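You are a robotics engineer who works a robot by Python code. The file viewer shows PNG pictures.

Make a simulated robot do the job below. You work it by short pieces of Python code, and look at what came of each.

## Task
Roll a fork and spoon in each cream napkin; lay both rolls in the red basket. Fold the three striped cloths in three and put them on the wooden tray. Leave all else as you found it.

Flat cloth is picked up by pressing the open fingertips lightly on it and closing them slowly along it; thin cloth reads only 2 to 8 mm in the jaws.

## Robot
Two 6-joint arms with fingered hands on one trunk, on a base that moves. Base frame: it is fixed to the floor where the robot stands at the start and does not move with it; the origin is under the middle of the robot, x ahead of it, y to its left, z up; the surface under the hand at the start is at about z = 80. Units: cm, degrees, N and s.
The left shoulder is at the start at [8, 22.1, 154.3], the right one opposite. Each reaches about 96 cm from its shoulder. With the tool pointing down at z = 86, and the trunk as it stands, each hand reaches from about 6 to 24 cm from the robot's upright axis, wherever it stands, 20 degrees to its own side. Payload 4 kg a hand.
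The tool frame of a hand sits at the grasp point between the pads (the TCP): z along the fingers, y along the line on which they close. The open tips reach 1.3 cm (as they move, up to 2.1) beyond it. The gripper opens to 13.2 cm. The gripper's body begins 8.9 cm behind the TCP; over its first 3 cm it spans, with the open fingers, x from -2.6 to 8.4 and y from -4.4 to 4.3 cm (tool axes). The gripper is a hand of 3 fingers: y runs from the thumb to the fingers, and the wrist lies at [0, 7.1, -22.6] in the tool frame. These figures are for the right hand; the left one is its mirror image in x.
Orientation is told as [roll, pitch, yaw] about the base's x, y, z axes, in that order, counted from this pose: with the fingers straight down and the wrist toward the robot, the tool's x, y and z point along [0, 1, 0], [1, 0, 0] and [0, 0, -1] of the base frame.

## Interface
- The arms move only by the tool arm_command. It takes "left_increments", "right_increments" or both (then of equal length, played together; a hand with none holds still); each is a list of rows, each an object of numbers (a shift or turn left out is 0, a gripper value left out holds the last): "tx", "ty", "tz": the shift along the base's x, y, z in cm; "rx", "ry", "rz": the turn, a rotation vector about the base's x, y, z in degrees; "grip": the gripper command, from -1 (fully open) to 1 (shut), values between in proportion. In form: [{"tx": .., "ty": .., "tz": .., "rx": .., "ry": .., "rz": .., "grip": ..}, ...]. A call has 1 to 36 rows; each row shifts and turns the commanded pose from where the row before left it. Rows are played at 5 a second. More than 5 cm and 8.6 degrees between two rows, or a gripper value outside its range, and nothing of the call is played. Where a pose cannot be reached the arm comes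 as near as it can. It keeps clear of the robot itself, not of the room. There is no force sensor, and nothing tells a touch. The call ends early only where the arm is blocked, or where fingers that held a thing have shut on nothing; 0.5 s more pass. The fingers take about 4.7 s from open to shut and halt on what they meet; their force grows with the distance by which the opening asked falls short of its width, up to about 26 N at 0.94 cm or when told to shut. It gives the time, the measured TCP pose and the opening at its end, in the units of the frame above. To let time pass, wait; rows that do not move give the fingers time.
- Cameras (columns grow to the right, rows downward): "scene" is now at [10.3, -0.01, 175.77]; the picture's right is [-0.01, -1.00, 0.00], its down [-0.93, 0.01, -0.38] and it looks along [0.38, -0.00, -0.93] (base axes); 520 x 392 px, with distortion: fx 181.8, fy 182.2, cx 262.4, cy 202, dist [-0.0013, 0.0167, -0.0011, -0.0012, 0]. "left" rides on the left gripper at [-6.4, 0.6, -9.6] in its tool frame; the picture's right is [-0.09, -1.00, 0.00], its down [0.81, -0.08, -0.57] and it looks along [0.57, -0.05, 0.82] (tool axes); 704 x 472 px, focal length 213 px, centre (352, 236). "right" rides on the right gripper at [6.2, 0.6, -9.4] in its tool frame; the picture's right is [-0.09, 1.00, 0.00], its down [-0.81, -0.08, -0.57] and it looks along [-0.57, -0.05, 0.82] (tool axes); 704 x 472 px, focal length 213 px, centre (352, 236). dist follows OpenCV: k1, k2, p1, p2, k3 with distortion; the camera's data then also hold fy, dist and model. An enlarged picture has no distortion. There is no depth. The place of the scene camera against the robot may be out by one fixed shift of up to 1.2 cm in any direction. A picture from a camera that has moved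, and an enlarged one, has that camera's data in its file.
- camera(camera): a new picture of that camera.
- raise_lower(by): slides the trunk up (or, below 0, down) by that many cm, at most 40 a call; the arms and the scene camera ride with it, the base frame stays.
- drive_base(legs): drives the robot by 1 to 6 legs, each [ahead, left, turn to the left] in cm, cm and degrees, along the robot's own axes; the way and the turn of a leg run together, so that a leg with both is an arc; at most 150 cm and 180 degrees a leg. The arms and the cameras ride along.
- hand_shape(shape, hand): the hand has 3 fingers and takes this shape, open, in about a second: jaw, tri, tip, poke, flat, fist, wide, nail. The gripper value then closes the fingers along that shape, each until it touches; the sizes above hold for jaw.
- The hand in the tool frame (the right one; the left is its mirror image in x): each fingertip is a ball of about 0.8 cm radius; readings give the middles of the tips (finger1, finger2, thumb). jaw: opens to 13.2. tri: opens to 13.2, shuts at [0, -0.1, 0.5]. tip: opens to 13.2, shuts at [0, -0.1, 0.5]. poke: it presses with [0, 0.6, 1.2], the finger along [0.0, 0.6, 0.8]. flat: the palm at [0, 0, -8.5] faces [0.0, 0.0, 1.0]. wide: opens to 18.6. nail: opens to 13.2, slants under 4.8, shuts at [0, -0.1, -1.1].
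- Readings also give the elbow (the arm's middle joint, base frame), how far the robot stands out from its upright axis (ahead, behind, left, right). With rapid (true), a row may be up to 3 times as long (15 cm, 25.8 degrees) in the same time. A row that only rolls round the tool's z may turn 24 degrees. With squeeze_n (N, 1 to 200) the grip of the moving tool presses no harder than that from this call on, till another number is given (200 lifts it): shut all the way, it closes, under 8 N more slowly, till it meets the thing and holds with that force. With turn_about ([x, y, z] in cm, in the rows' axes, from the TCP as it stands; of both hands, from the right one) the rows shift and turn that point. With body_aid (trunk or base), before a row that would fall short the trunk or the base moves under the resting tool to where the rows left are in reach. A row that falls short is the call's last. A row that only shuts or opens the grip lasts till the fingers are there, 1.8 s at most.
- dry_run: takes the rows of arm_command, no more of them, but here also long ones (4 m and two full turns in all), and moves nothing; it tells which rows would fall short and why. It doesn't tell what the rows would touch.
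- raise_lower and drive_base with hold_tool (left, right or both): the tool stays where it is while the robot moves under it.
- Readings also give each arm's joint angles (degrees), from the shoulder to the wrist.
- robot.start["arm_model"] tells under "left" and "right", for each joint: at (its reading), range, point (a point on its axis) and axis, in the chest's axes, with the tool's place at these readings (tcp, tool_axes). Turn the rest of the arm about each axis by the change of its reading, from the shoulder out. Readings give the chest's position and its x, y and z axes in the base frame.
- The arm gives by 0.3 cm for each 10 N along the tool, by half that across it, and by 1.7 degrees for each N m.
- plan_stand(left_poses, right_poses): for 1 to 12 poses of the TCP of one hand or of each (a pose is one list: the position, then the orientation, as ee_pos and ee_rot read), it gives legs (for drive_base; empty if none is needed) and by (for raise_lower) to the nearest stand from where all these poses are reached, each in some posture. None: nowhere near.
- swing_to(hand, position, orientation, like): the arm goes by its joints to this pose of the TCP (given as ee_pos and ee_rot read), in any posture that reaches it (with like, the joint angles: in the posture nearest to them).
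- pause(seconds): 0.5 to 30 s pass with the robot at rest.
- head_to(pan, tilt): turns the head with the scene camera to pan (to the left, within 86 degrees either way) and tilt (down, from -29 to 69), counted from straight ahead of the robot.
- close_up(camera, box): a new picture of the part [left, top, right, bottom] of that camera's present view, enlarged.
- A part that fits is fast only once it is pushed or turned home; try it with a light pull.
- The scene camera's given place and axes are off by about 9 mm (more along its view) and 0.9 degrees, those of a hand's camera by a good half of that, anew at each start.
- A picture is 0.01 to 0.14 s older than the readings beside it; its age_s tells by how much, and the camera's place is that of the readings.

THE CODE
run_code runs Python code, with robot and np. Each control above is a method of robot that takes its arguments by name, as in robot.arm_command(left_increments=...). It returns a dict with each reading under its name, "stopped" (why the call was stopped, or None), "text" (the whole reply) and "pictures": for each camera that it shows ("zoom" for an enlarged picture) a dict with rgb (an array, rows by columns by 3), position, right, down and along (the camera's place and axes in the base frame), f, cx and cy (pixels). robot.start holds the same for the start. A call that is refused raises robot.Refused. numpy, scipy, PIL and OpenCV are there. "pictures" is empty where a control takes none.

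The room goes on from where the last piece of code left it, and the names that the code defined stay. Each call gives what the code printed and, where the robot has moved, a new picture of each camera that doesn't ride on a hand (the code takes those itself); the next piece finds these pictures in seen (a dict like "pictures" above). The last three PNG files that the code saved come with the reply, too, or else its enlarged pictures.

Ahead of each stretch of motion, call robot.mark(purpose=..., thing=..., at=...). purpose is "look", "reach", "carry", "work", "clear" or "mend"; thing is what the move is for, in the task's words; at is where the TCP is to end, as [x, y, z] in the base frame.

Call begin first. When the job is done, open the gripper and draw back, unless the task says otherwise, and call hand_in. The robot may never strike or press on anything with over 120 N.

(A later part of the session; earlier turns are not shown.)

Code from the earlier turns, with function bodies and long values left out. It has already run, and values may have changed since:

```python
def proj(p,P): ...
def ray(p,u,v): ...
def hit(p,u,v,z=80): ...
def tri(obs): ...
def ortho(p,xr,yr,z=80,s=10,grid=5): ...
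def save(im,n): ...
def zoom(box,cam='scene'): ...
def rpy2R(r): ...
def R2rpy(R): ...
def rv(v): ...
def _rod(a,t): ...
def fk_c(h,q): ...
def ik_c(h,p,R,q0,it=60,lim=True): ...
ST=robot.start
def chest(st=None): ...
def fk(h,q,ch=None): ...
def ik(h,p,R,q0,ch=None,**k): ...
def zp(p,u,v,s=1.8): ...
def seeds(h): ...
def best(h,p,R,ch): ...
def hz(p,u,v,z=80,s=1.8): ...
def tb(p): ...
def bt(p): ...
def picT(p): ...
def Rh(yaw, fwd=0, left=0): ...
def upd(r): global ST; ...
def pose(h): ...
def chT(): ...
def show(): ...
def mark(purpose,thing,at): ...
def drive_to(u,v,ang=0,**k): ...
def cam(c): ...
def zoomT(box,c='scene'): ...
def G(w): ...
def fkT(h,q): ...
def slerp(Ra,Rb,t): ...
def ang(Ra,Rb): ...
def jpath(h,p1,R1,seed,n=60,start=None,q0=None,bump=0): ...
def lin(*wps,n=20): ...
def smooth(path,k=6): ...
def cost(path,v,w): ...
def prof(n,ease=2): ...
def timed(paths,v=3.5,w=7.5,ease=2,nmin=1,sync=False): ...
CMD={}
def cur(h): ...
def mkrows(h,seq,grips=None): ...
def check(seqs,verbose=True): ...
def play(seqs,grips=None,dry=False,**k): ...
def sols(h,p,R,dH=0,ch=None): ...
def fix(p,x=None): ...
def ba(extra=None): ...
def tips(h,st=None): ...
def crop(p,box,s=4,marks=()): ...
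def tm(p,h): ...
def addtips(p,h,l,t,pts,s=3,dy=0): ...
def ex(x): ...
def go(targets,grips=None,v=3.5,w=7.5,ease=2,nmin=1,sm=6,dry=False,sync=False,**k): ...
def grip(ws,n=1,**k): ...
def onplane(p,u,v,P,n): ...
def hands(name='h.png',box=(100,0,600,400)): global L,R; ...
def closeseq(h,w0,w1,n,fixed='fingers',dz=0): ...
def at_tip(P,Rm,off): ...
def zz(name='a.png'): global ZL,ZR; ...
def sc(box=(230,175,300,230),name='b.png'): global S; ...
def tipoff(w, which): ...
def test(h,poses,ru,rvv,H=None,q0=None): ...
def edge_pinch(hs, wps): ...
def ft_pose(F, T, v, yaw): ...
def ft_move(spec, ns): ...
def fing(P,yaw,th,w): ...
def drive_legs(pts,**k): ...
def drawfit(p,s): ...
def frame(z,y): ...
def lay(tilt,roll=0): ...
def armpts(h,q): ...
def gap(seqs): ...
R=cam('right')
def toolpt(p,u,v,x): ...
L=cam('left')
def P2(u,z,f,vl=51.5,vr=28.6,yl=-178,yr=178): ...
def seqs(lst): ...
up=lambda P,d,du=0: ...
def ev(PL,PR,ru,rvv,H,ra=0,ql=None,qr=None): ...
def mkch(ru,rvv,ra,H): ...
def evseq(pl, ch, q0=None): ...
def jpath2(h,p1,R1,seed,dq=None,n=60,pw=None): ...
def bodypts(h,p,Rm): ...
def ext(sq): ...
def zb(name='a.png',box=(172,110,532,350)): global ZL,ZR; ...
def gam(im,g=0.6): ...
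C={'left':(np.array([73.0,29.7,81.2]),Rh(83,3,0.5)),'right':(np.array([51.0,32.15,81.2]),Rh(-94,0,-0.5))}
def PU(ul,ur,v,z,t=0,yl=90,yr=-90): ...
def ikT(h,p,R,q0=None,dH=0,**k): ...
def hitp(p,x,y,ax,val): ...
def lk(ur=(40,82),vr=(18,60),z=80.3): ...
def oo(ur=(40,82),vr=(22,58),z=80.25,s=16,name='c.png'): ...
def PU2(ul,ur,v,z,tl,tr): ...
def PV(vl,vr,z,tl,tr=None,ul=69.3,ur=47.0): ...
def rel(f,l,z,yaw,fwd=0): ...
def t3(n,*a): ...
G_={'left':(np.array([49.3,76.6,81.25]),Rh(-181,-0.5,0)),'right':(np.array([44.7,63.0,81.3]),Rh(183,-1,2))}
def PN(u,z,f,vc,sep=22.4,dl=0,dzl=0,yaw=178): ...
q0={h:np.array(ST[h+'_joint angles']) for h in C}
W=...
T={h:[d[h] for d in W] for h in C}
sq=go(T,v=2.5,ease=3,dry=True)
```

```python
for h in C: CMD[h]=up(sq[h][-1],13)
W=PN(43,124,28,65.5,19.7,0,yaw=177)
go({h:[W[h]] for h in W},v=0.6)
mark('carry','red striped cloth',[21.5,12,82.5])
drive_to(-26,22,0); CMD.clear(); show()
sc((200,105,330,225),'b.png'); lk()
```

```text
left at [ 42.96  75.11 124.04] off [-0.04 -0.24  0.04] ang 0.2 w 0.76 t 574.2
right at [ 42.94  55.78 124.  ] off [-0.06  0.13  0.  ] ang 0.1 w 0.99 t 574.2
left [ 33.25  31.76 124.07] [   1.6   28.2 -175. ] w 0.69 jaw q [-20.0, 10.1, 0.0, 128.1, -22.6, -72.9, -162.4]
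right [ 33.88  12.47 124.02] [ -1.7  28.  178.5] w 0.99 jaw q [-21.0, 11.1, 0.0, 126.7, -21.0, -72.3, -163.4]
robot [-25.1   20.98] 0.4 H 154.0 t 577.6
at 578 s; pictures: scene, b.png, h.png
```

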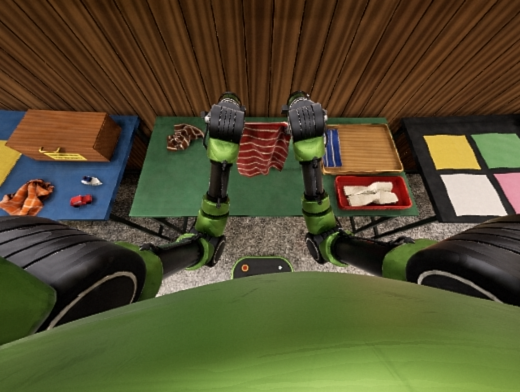

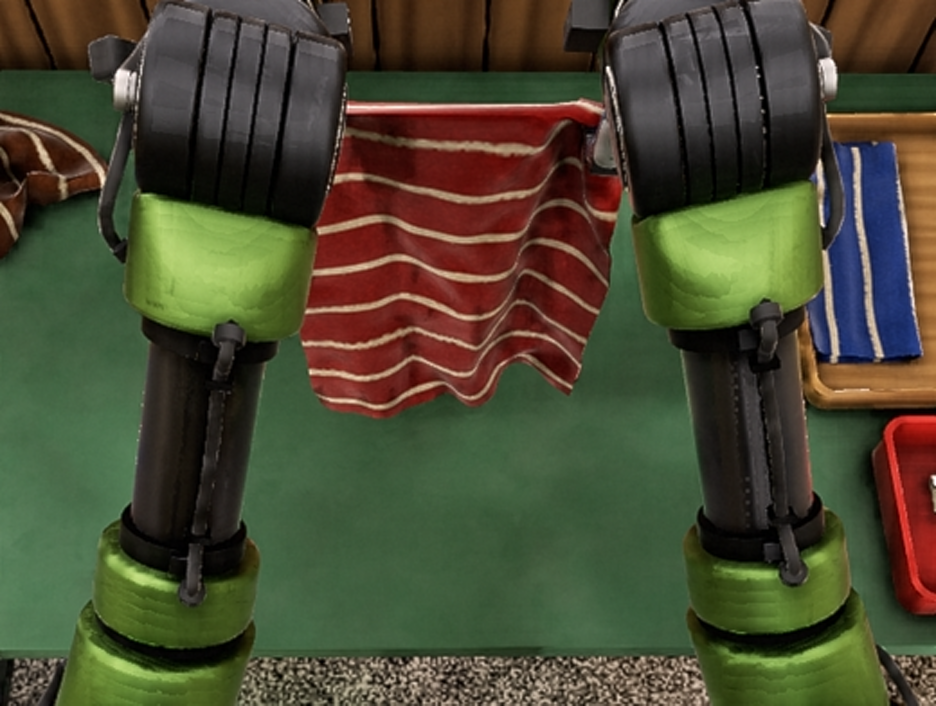

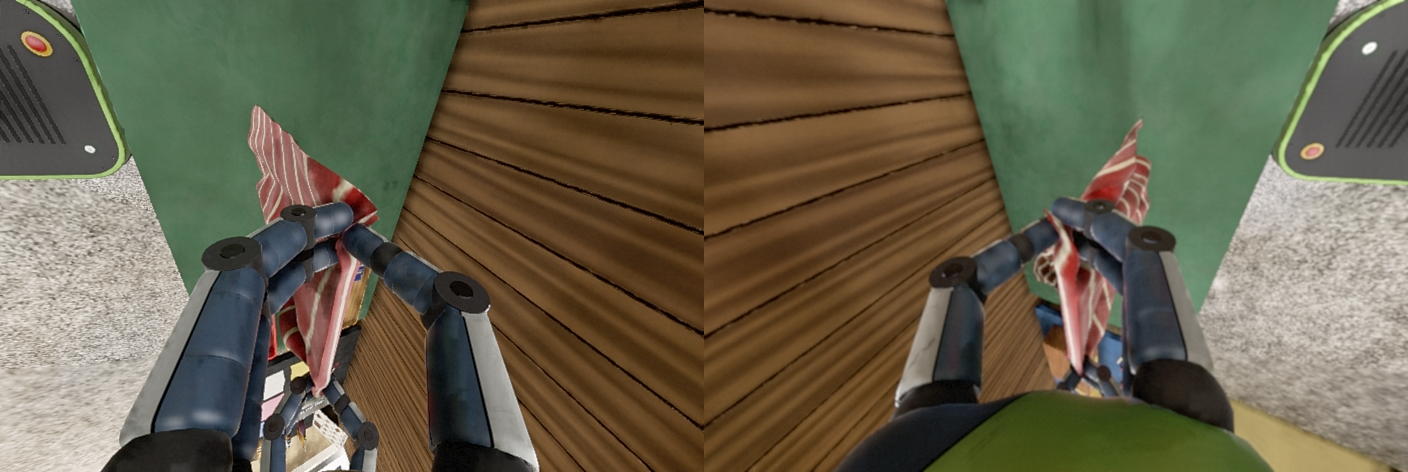

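```python
mark('work','red striped cloth',[23,12,82.6])
vc=21.5
W=[PN(50,123.5,32,vc,19.0,yaw=177),PN(60,120,35,vc,19.0,yaw=177),PN(55,115,35,vc,19.0,yaw=177),PN(36,94,30,vc,19.0,yaw=177),PN(27,85.5,27,vc,19.0,yaw=178),PN(22.5,82.6,25,vc,19.0,yaw=178)]
T={h:[d[h] for d in W] for h in C}
sq=go(T,v=2.4,ease=3,dry=True,sm=5); print(gap(sq)); play(sq)
sc((215,125,315,225),'b.png'); lk()
```

```text
left n 36 err 0.01 margin 9.3 jump 6.6 [-27. -10.   0.  78. -78. -26. -90.] zmin 82.6
right n 36 err 0.01 margin 8.6 jump 6.6 [-29. -10.   0.  78. -78. -28. -89.] zmin 82.6
18.3
left at [22.57 30.91 82.77] off [ 0.07 -0.09  0.17] ang 0.4 w 0.67 t 586.0
right at [22.6  12.18 82.8 ] off [0.1  0.18 0.2 ] ang 0.3 w 0.76 t 586.0
at 586 s; pictures: scene, b.png, h.png
```

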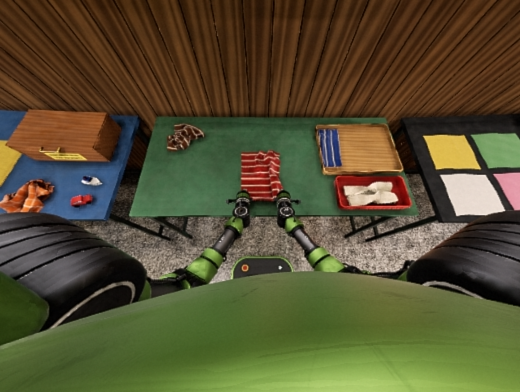

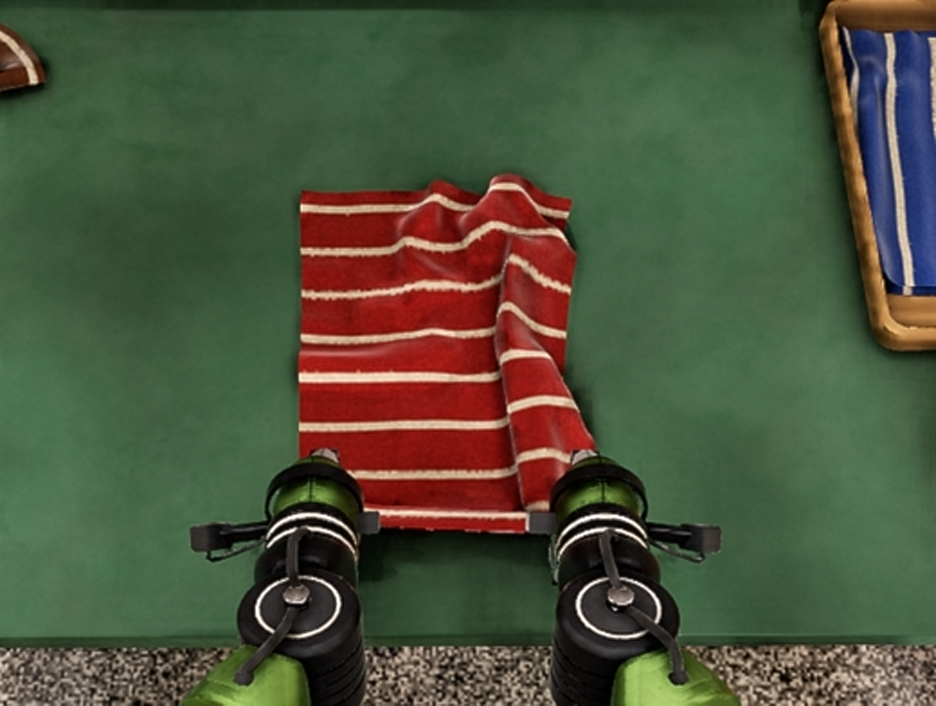

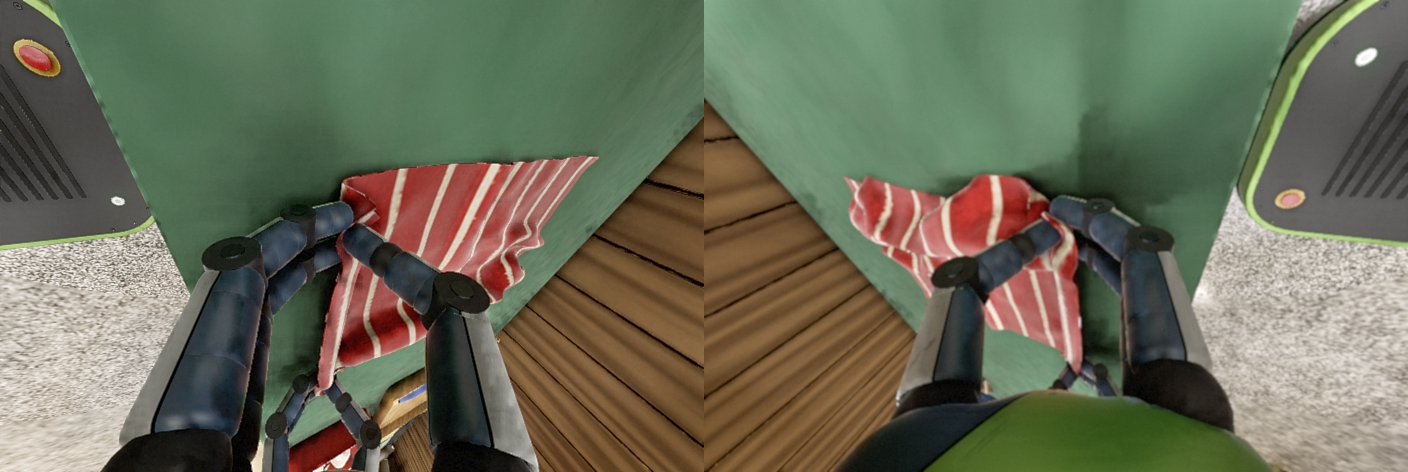

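```python
mark('clear','red striped cloth',[30,8,88])
grip({'left':2.6,'right':2.8},3); CMD.clear()
W=[PN(21,85,22,vc,19.5),PN(23,90,12,vc-0.5,24),PN(30,90,3,vc-1,27)]
T={h:[d[h] for d in W] for h in C}
sq=go(T,v=2.0,ease=2,dry=True,sm=5); n=len(sq['left']); play(sq,{h:[2.8]*3+[4.0]*(n-3) for h in C})
sc((225,140,300,215),'b.png'); lk()
save(np.hstack([ortho(fix(L),(16,64),(0,40),80.3,16,2),ortho(fix(R),(16,64),(0,40),80.3,16,2)]),'c.png')
```

```text
left at [22.46 31.06 82.58] off [-0.04  0.06 -0.02] ang 0.2 w 2.74 t 587.4
right at [22.51 12.11 82.66] off [0.01 0.11 0.06] ang 0.2 w 2.85 t 587.4
left n 10 err 0.01 margin 12.9 jump 14.8 [ -14.    5.    0.   84.  -14.  -47. -159.] zmin 83.1
right n 10 err 0.01 margin 11.2 jump 14.8 [ -12.    4.    0.   85.  -13.  -47. -161.] zmin 83.2
left at [29.98 33.98 90.  ] off [-0.02 -0.02  0.  ] ang 0.3 w 4.05 t 590.0
right at [30.    7.03 89.93] off [ 0.    0.03 -0.07] ang 0.3 w 3.98 t 590.0
at 590 s; pictures: scene, b.png, h.png, c.png
```

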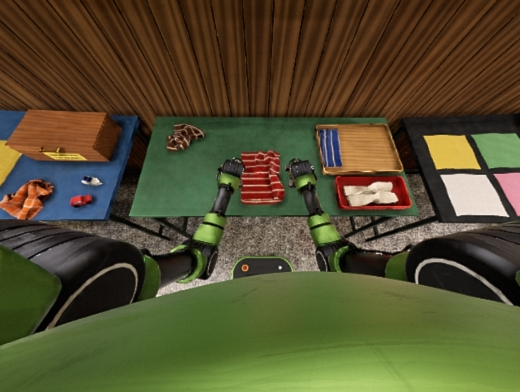

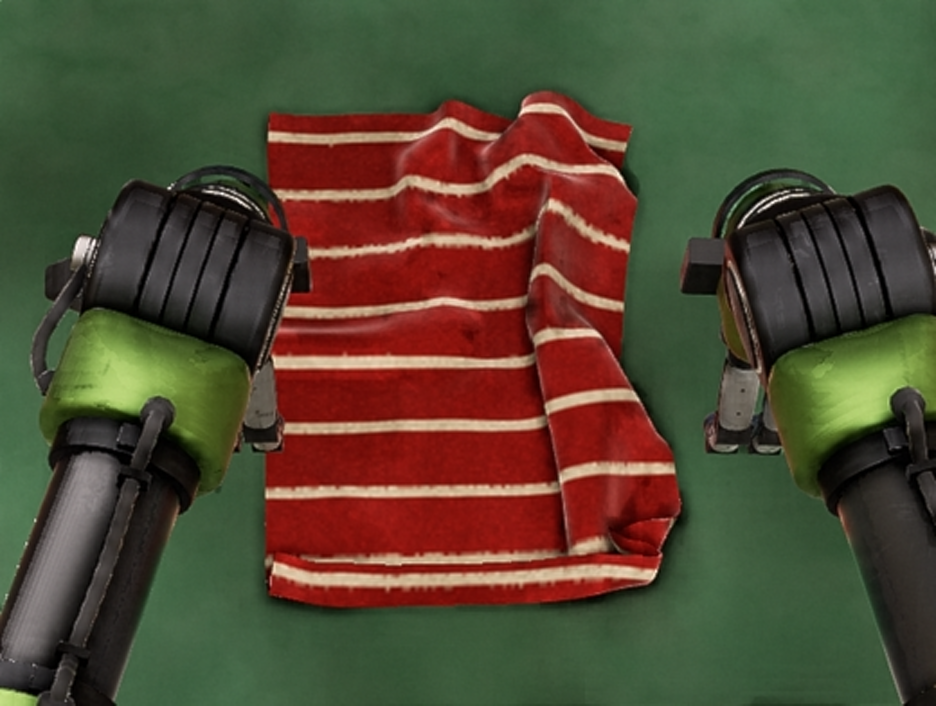

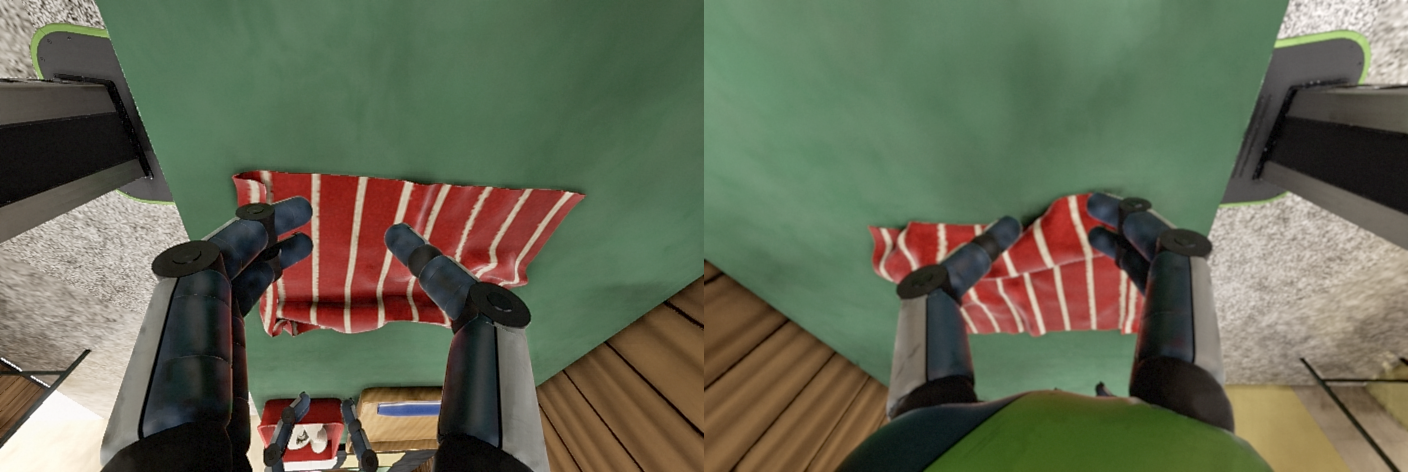

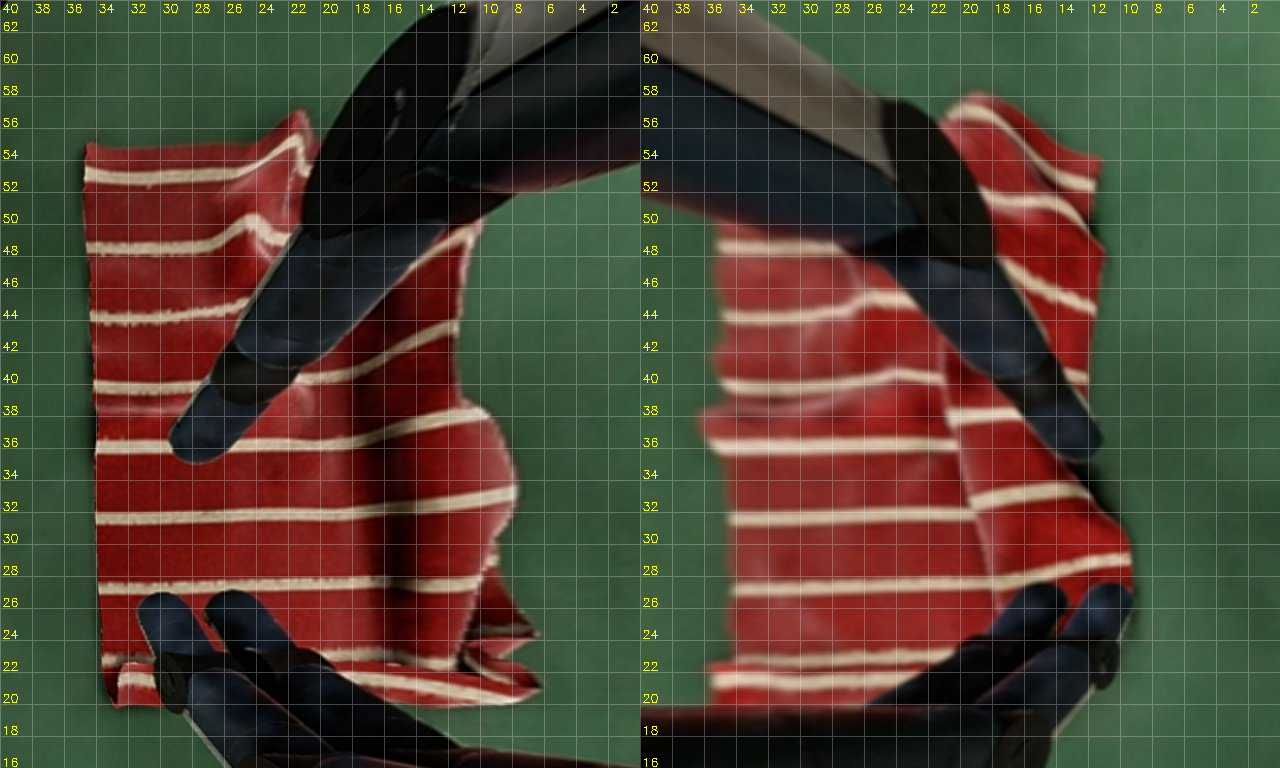

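```python
print(np.round(hit(*zp(fix(S),676,470),80.5),1),np.round(hit(*zp(fix(S),266,493),80.3),1),np.round(hit(*zp(fix(S),680,510),80.5),1))
mark('work','red striped cloth',[29.5,7.5,81.4])
HL=(np.array([28.2,31.4,81.3]),Rh(-179,0))
FR=lambda v,z,th=12: fing([26.6,v,z],179,th,4.0)
T={'left':[up(HL,3),HL],'right':[FR(12.2,85),FR(12.2,80.85)]}
sq=go(T,v=1.5,ease=3,dry=True,sm=5); print(gap(sq)); play(sq)
print(tips('left'),tips('right'))
go({'right':[FR(7.7,80.85)]},v=0.7,ease=2)
sc((225,140,300,215),'b.png'); zb()
```

```text
[29.   9.2 80.5] [27.4 33.8 80.3] [26.3  9.1 80.5]
left n 10 err 0.02 margin 13.2 jump 3.1 [ -17.    8.    0.   65.  -19.  -36. -150.] zmin 81.3
right n 10 err 0.01 margin 12.1 jump 5.7 [ -20.    4.    0.   67.  -39.  -27. -130.] zmin 81.9
19.2
left at [28.24 31.38 81.52] off [ 0.04 -0.02  0.22] ang 0.2 w 4.09 t 592.5
right at [29.27 12.21 82.  ] off [-0.01  0.06  0.07] ang 0.3 w 3.98 t 592.5
[[25.43924787 32.57032629 80.9324646 ]
 [25.47143136 30.14039941 80.99818804]
 [31.11021542 31.38887598 81.08995171]] [[26.71441726 11.06019224 80.99791325]
 [26.67308193 13.50193276 80.86081973]
 [32.16523701 12.14489719 82.19021324]]
right at [29.31  7.83 82.02] off [0.03 0.18 0.09] ang 0.4 w 4.05 t 594.6
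at 595 s; pictures: scene, b.png, a.png
```

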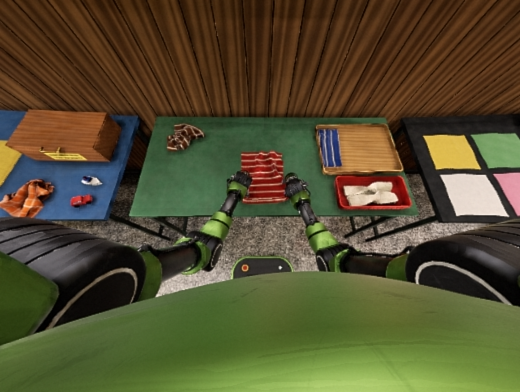

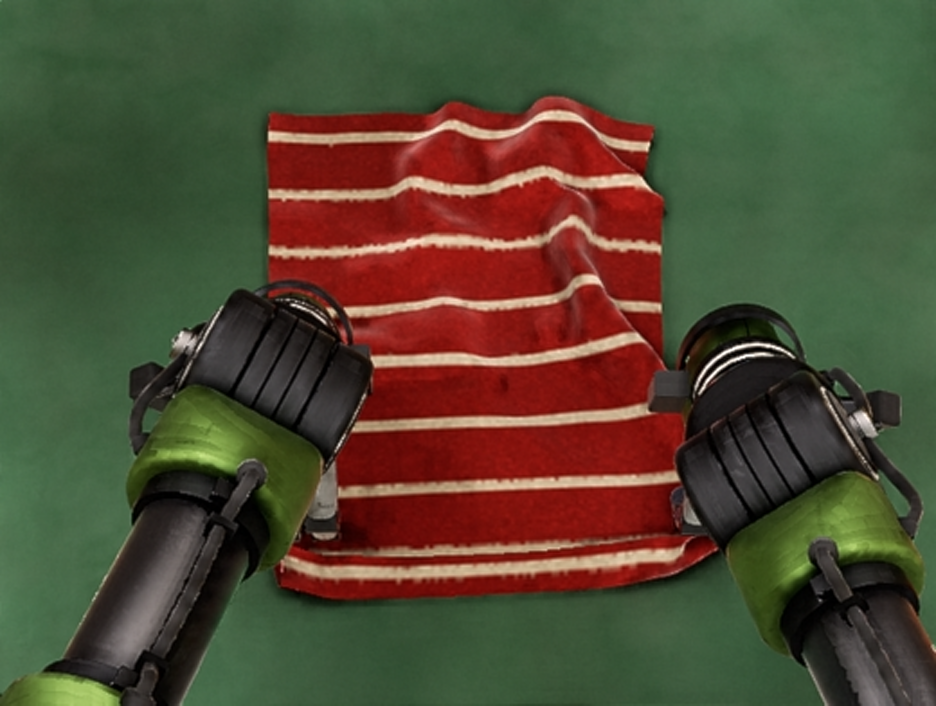

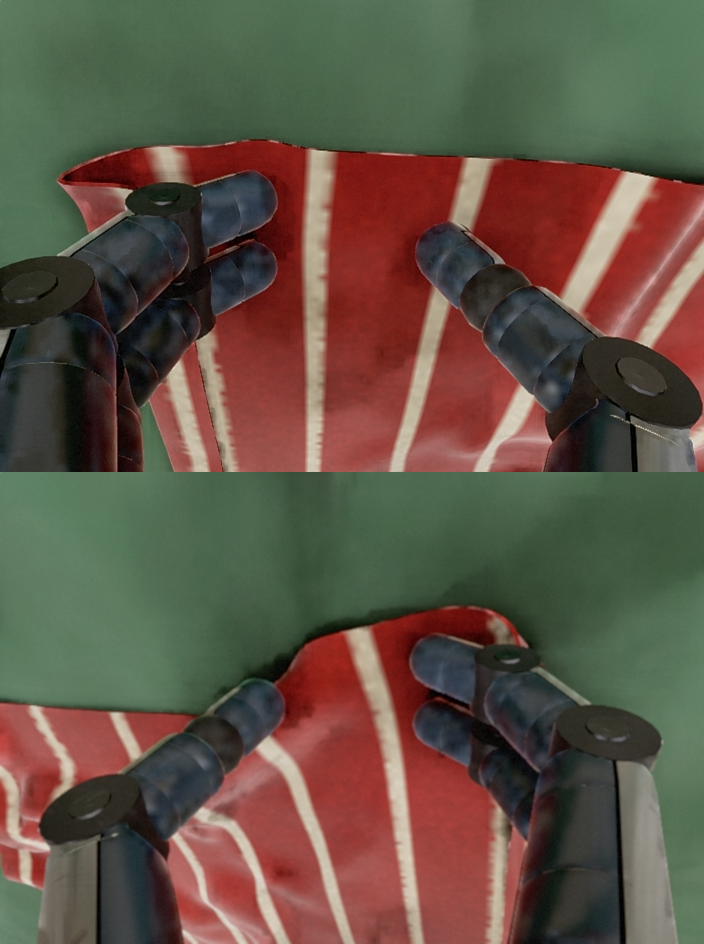

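```python
hands('h.png'); save(ortho(fix(R),(18,48),(0,24),80.3,30,2),'c.png')
```

```text
at 595 s; pictures: h.png, c.png
```

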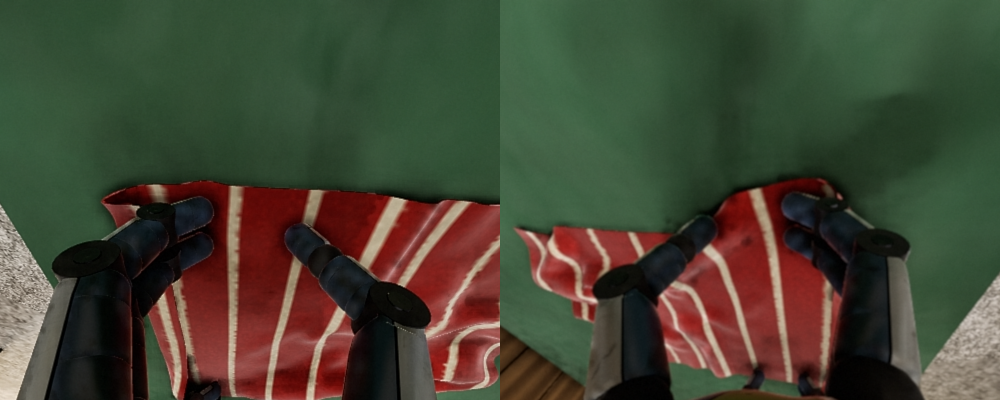

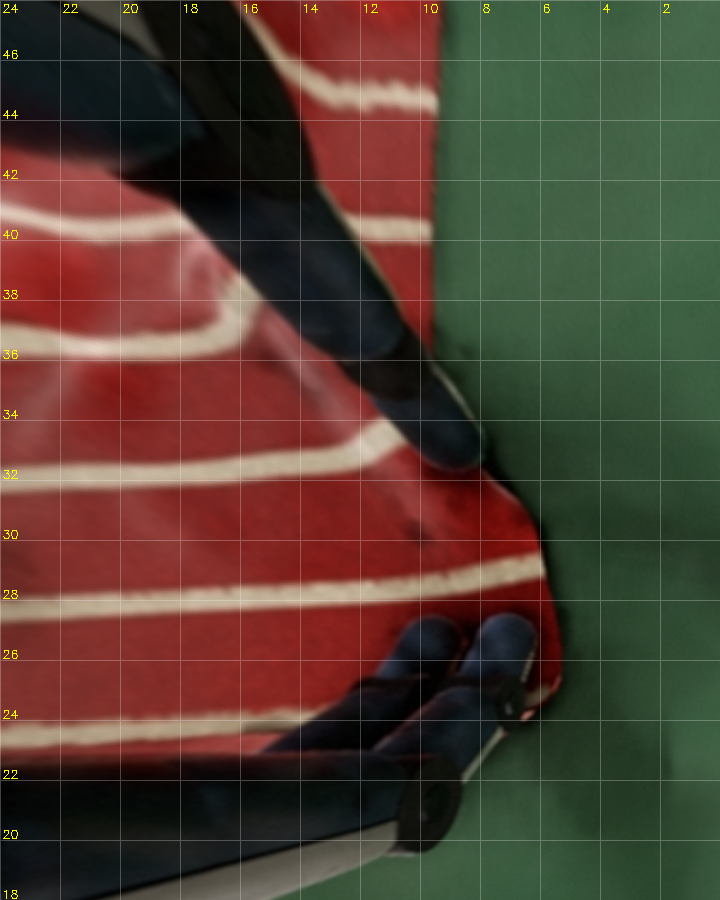

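```python
a=cur('left'); b=cur('right')
go({'left':[(a[0]+np.array([-3.0,0,0]),a[1])],'right':[(b[0]+np.array([-4.2,0.2,0]),b[1])]},v=0.7,ease=2)
sc((225,140,300,215),'b.png'); hands('h.png'); save(np.hstack([ortho(fix(L),(14,44),(16,40),80.3,25,2),ortho(fix(R),(14,44),(0,24),80.3,25,2)]),'c.png')
```

```text
left at [25.31 31.3  81.52] off [ 0.11 -0.1   0.22] ang 0.1 w 4.12 t 597.1
right at [25.16  7.92 82.04] off [0.08 0.07 0.11] ang 0.2 w 3.96 t 597.1
at 597 s; pictures: scene, b.png, h.png, c.png
```

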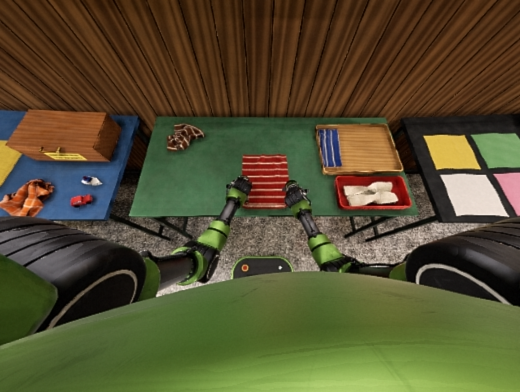

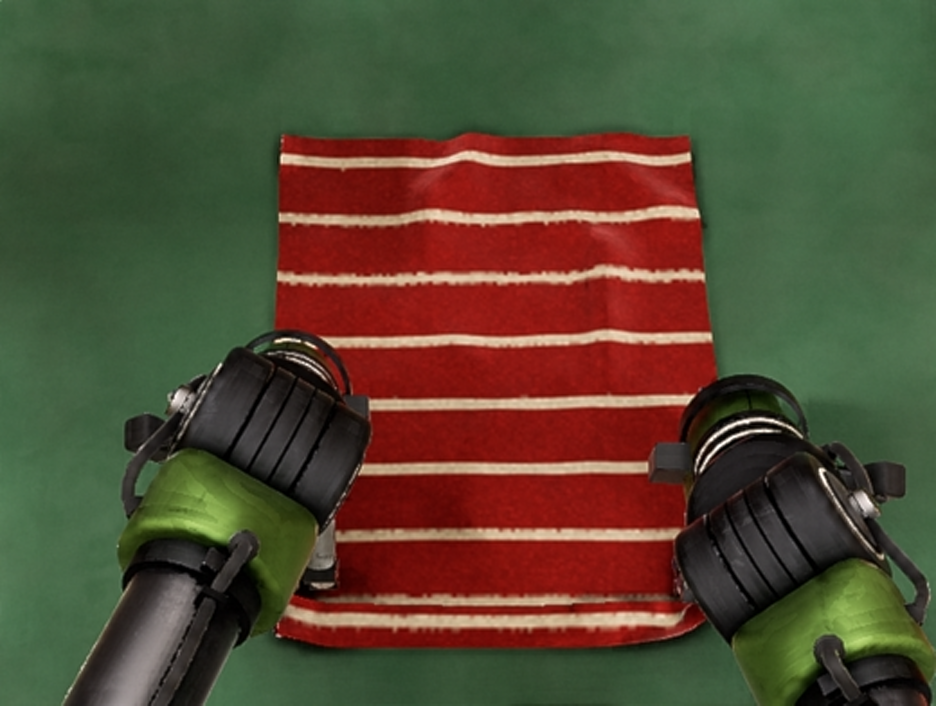

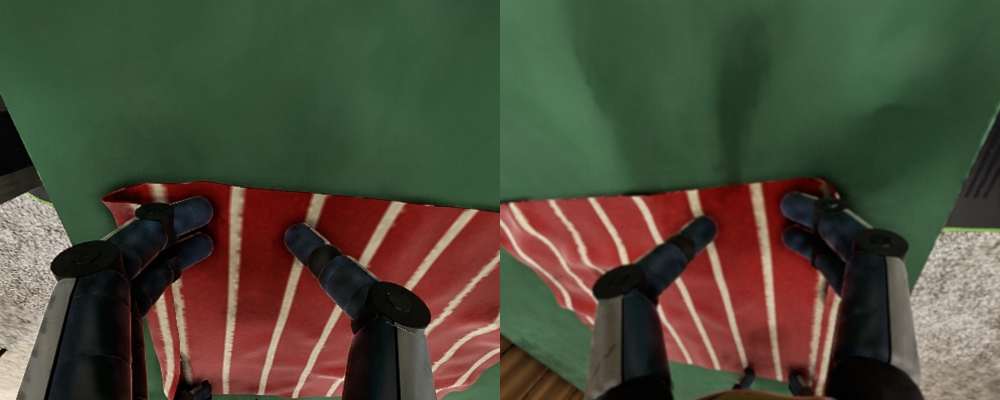

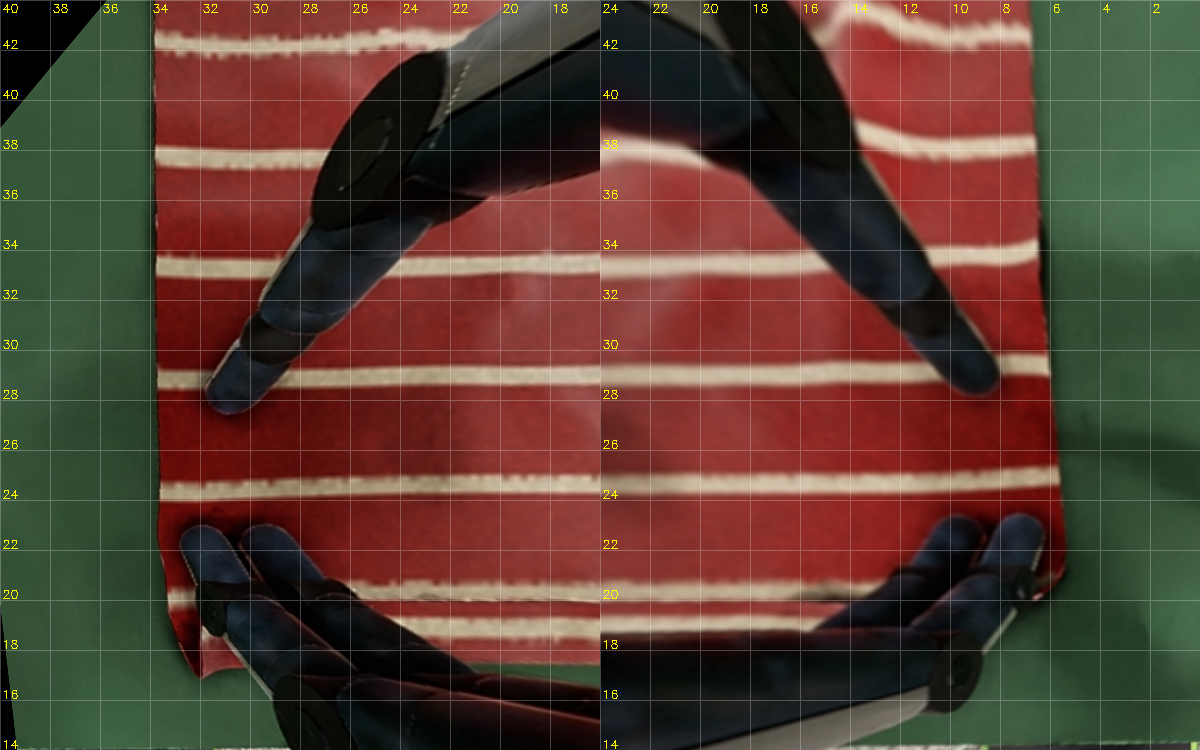

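```python
HR=(np.array([25.6,7.95,81.25]),Rh(179,0)); HL=(np.array([25.25,31.35,81.25]),Rh(-179,0))
go({'right':[HR],'left':[HL]},grips={'right':4.5},v=0.5,w=4)
print(tips('left'),tips('right'))
wl=list(np.linspace(4.0,1.6,7)[1:]); wr=list(np.linspace(4.5,1.6,7)[1:])
play({'left':[up(HL,-0.02*i) for i in range(6)],'right':[up(HR,-0.02*i) for i in range(6)]},{'left':wl,'right':wr})
zb()
```

```text
right at [25.75  8.   81.5 ] off [0.15 0.05 0.25] ang 0.1 w 4.65 t 598.6
left at [25.31 31.3  81.52] off [ 0.06 -0.05  0.27] ang 0.2 w 4.14 t 598.6
[[22.45944443 32.43874672 80.98713927]
 [22.54509986 30.05992141 81.00305515]
 [28.18184784 31.31824053 81.08494062]] [[22.42587713  6.87960735 80.97576039]
 [22.58203525  9.27705133 81.03556831]
 [28.84760267  7.93652142 81.11459006]]
left at [25.29 31.35 81.38] off [ 0.04 -0.    0.23] ang 0.3 w 1.29 t 601.6
right at [25.64  8.02 81.35] off [0.04 0.07 0.2 ] ang 0.1 w 1.17 t 601.6
at 602 s; pictures: scene, a.png
```

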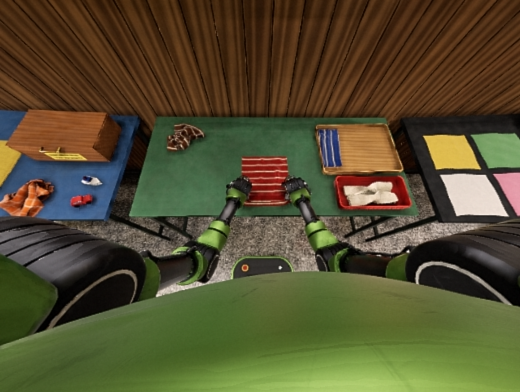

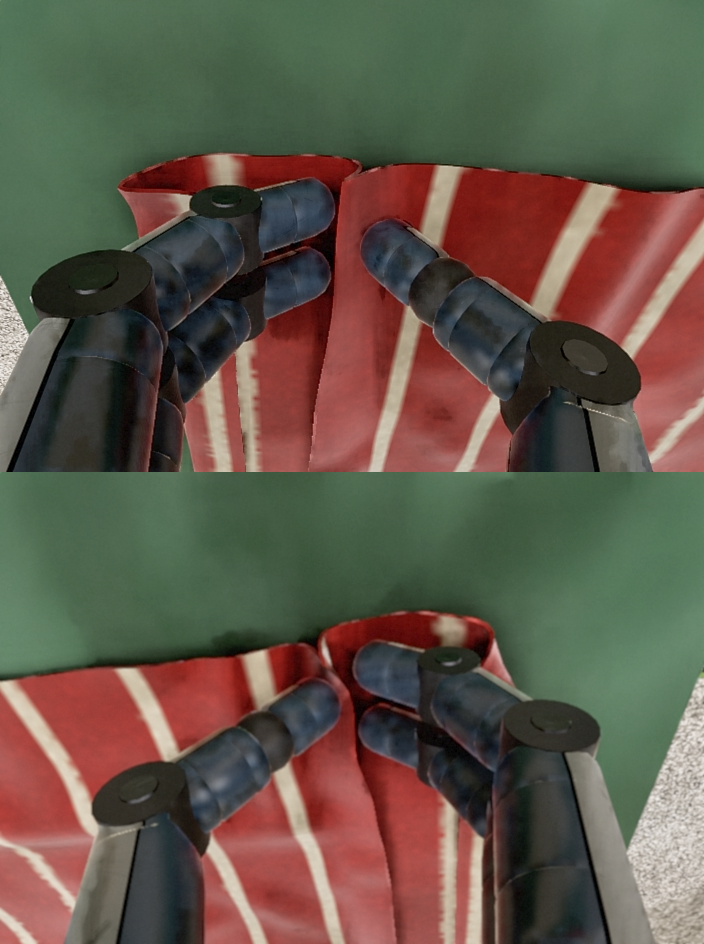

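```python
grip({'left':0,'right':0},2)
vc=19.7; sp=23.2
W=[PN(25,85,1,vc,sp,yaw=179),PN(21,100,8,vc+0.5,sp,yaw=179),PN(15.5,110,15,vc+1,sp,yaw=179),PN(12.2,110.5,17,vc+1.2,sp,yaw=179)]
T={h:[d[h] for d in W] for h in C}
sq=go(T,v=2.2,ease=3,dry=True,sm=5); print(gap(sq))
```

```text
left at [25.25 31.31 81.33] off [ 0.   -0.04  0.18] ang 0.2 w 0.99 t 602.6
right at [25.57  8.05 81.23] off [-0.03  0.1   0.08] ang 0.1 w 0.78 t 602.6
left n 19 err 0.01 margin 6.1 jump 5.6 [ -33.  -25.    0.  141.  -30.  -67. -147.] zmin 81.7
right n 19 err 0.01 margin 5.7 jump 5.5 [ -32.  -26.    0.  141.  -30.  -67. -147.] zmin 81.7
23.0
at 603 s; pictures: scene
```

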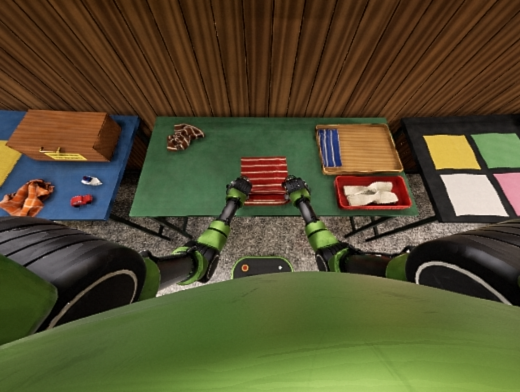

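```python
play(sq); vc=20.9
sc((215,165,315,240),'b.png'); zb('a.png',(172,60,532,300))
```

```text
left at [ 12.2   32.52 110.54] off [-0.    0.02  0.04] ang 0.3 w 0.92 t 606.9
right at [ 12.14   9.35 110.48] off [-0.06  0.05 -0.02] ang 0.3 w 0.74 t 606.9
at 608 s; pictures: scene, b.png, a.png
```

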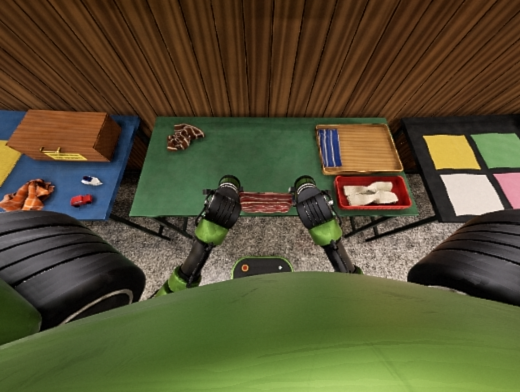

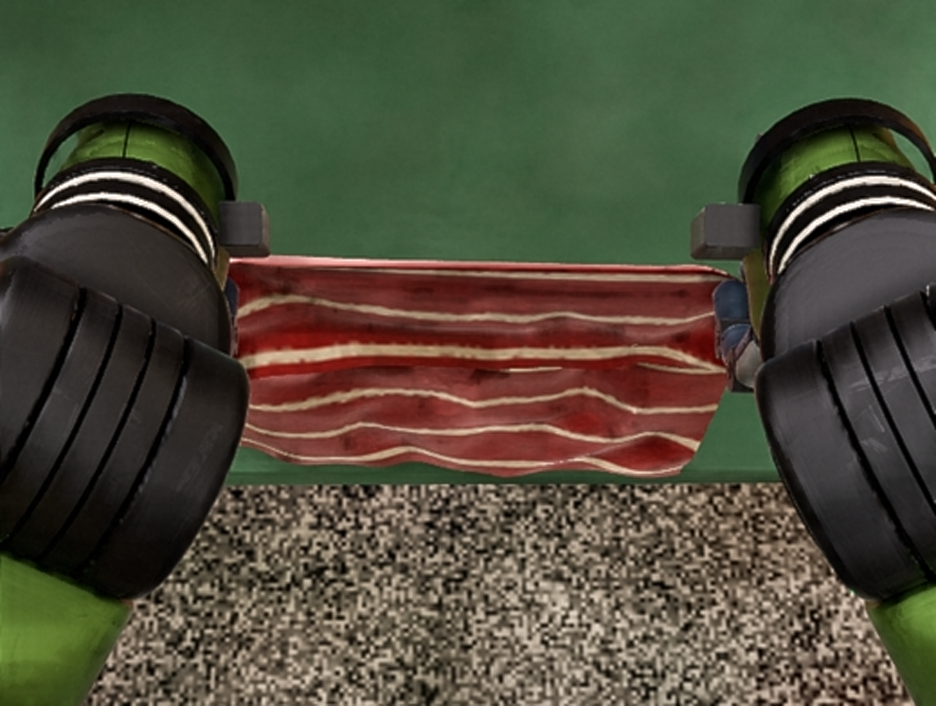

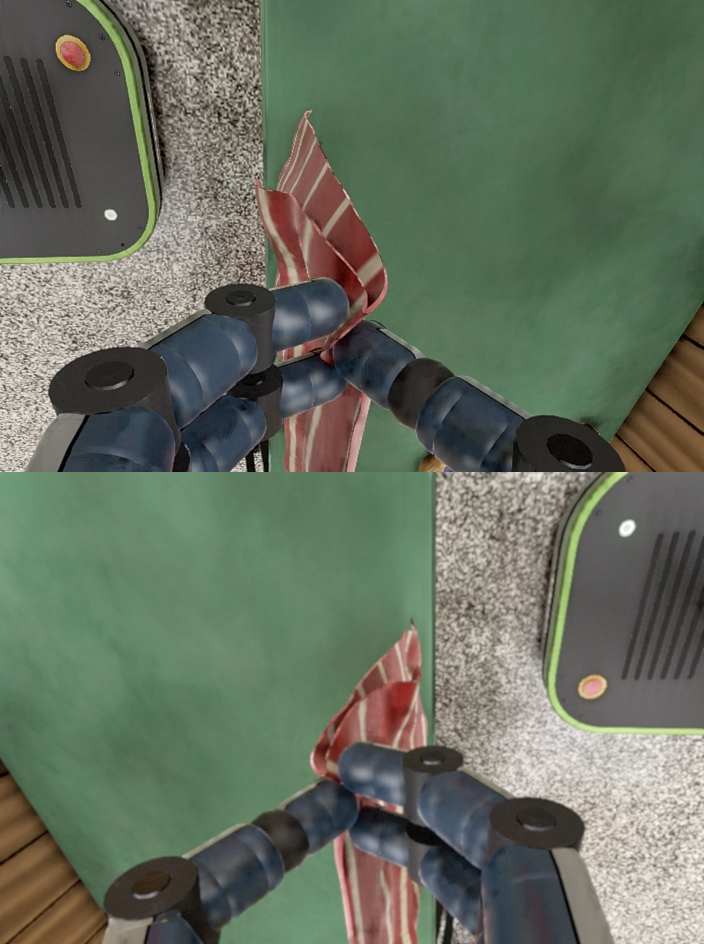

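```python
ZL=zoomT((280,100,400,230),'left'); ZR=zoomT((310,110,430,240),'right'); save(np.hstack([ZL['rgb'][:,130:574],ZR['rgb'][:,130:574]]),'a.png')
sc((236,185,296,222),'b.png')
Lf,Rf,Sf=fix(ZL),fix(ZR),fix(S)
```

```text
at 609 s; pictures: a.png, b.png
```

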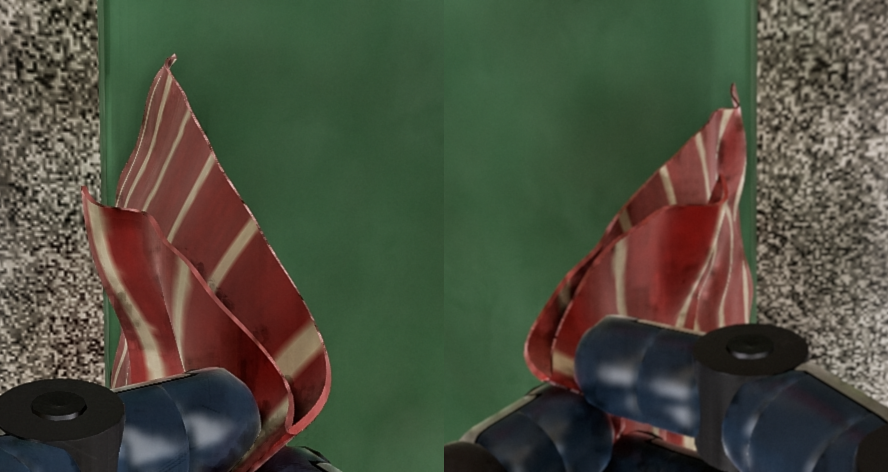

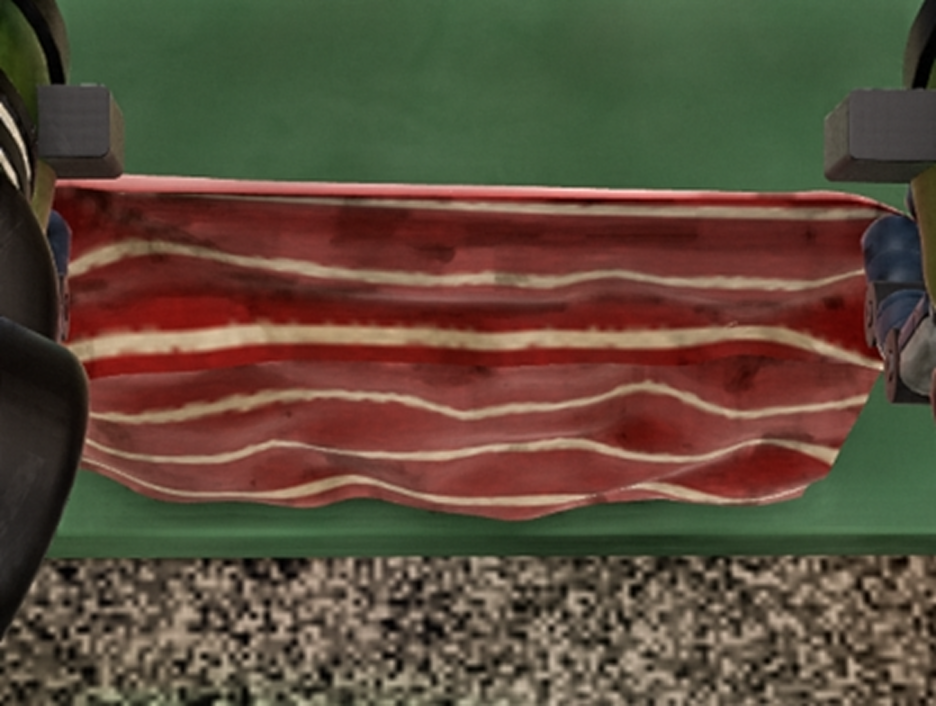

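```python
upd(robot.pause(seconds=3))
ZL=zoomT((280,100,400,230),'left'); ZR=zoomT((310,110,430,240),'right'); save(np.hstack([ZL['rgb'][:,130:574],ZR['rgb'][:,130:574]]),'a.png')
sc((236,185,296,222),'b.png')
```

```text
at 612 s; pictures: scene, a.png, b.png
```

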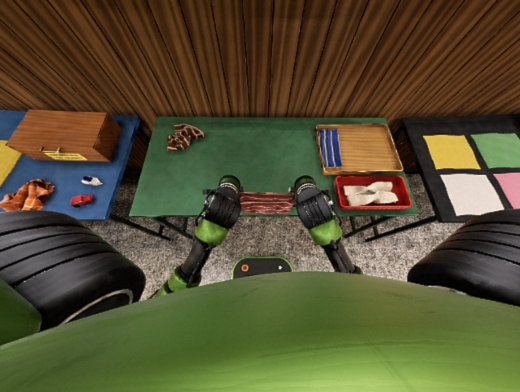

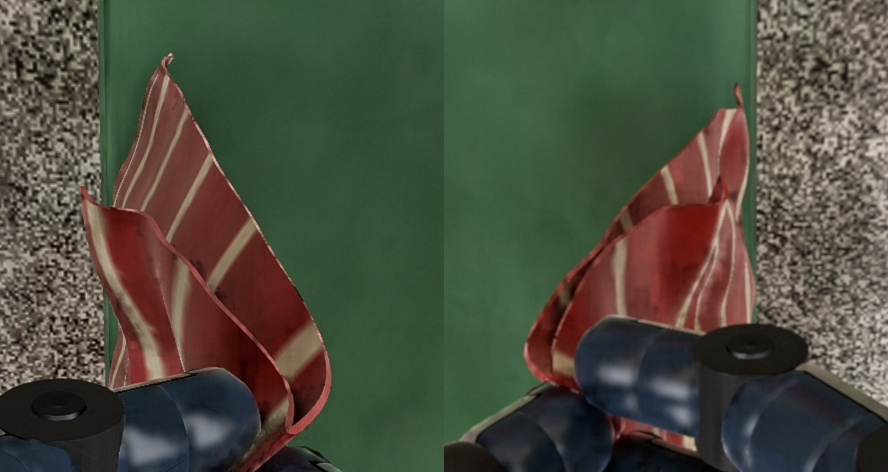

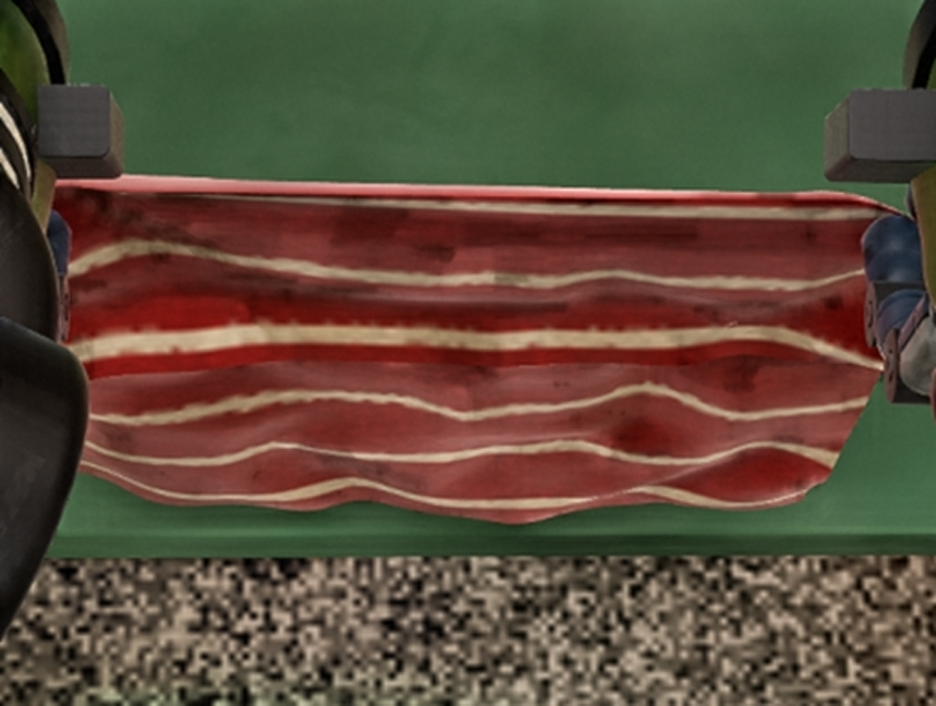

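```python
W=[PN(9.6,108.5,10,vc,sp,yaw=179),PN(9.8,104.6,8,vc,sp,yaw=179)]
T={h:[d[h] for d in W] for h in C}
sq=go(T,v=1.1,ease=3,dry=True,sm=5); print(gap(sq))
```

```text
left n 10 err 0.02 margin 6.2 jump 1.5 [ -31.  -26.    0.  134.  -25.  -67. -147.] zmin 104.6
right n 10 err 0.02 margin 5.8 jump 1.5 [ -31.  -26.    0.  135.  -25.  -67. -147.] zmin 104.6
23.0
at 612 s; pictures: none, as the robot has not moved
```

```python
W=[PN(9.6,108.5,10,vc,sp,yaw=179),PN(9.8,104.8,8,vc,sp,yaw=179),PN(14,104.0,8,vc,sp,yaw=179),PN(24.5,93.6,8,vc,sp,yaw=179)]
T={h:[d[h] for d in W] for h in C}
sq=go(T,v=1.1,ease=3,dry=True,sm=4); print(gap(sq)); play(sq)
sc((225,165,305,228),'b.png'); hands('h.png')
def on(ur=(8,36),z=80.3,vcc=None,s=22,name='c.png'):
    c=vc if vcc is None else vcc
    save(np.hstack([ortho(fix(L),ur,(c-2,c+20),z,s,2),ortho(fix(R),ur,(c-20,c+2),z,s,2)]),name)
on()
```

```text
left n 27 err 0.02 margin 6.2 jump 2.3 [ -19.   -6.    0.  100.  -19.  -49. -154.] zmin 93.6
right n 27 err 0.02 margin 5.8 jump 2.3 [ -18.   -7.    0.  100.  -19.  -49. -154.] zmin 93.6
23.0
left at [24.49 32.55 93.58] off [-0.01  0.05 -0.02] ang 0.3 w 0.92 t 618.3
right at [24.51  9.38 93.55] off [ 0.01  0.08 -0.05] ang 0.2 w 0.74 t 618.3
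at 618 s; pictures: scene, b.png, h.png, c.png
```

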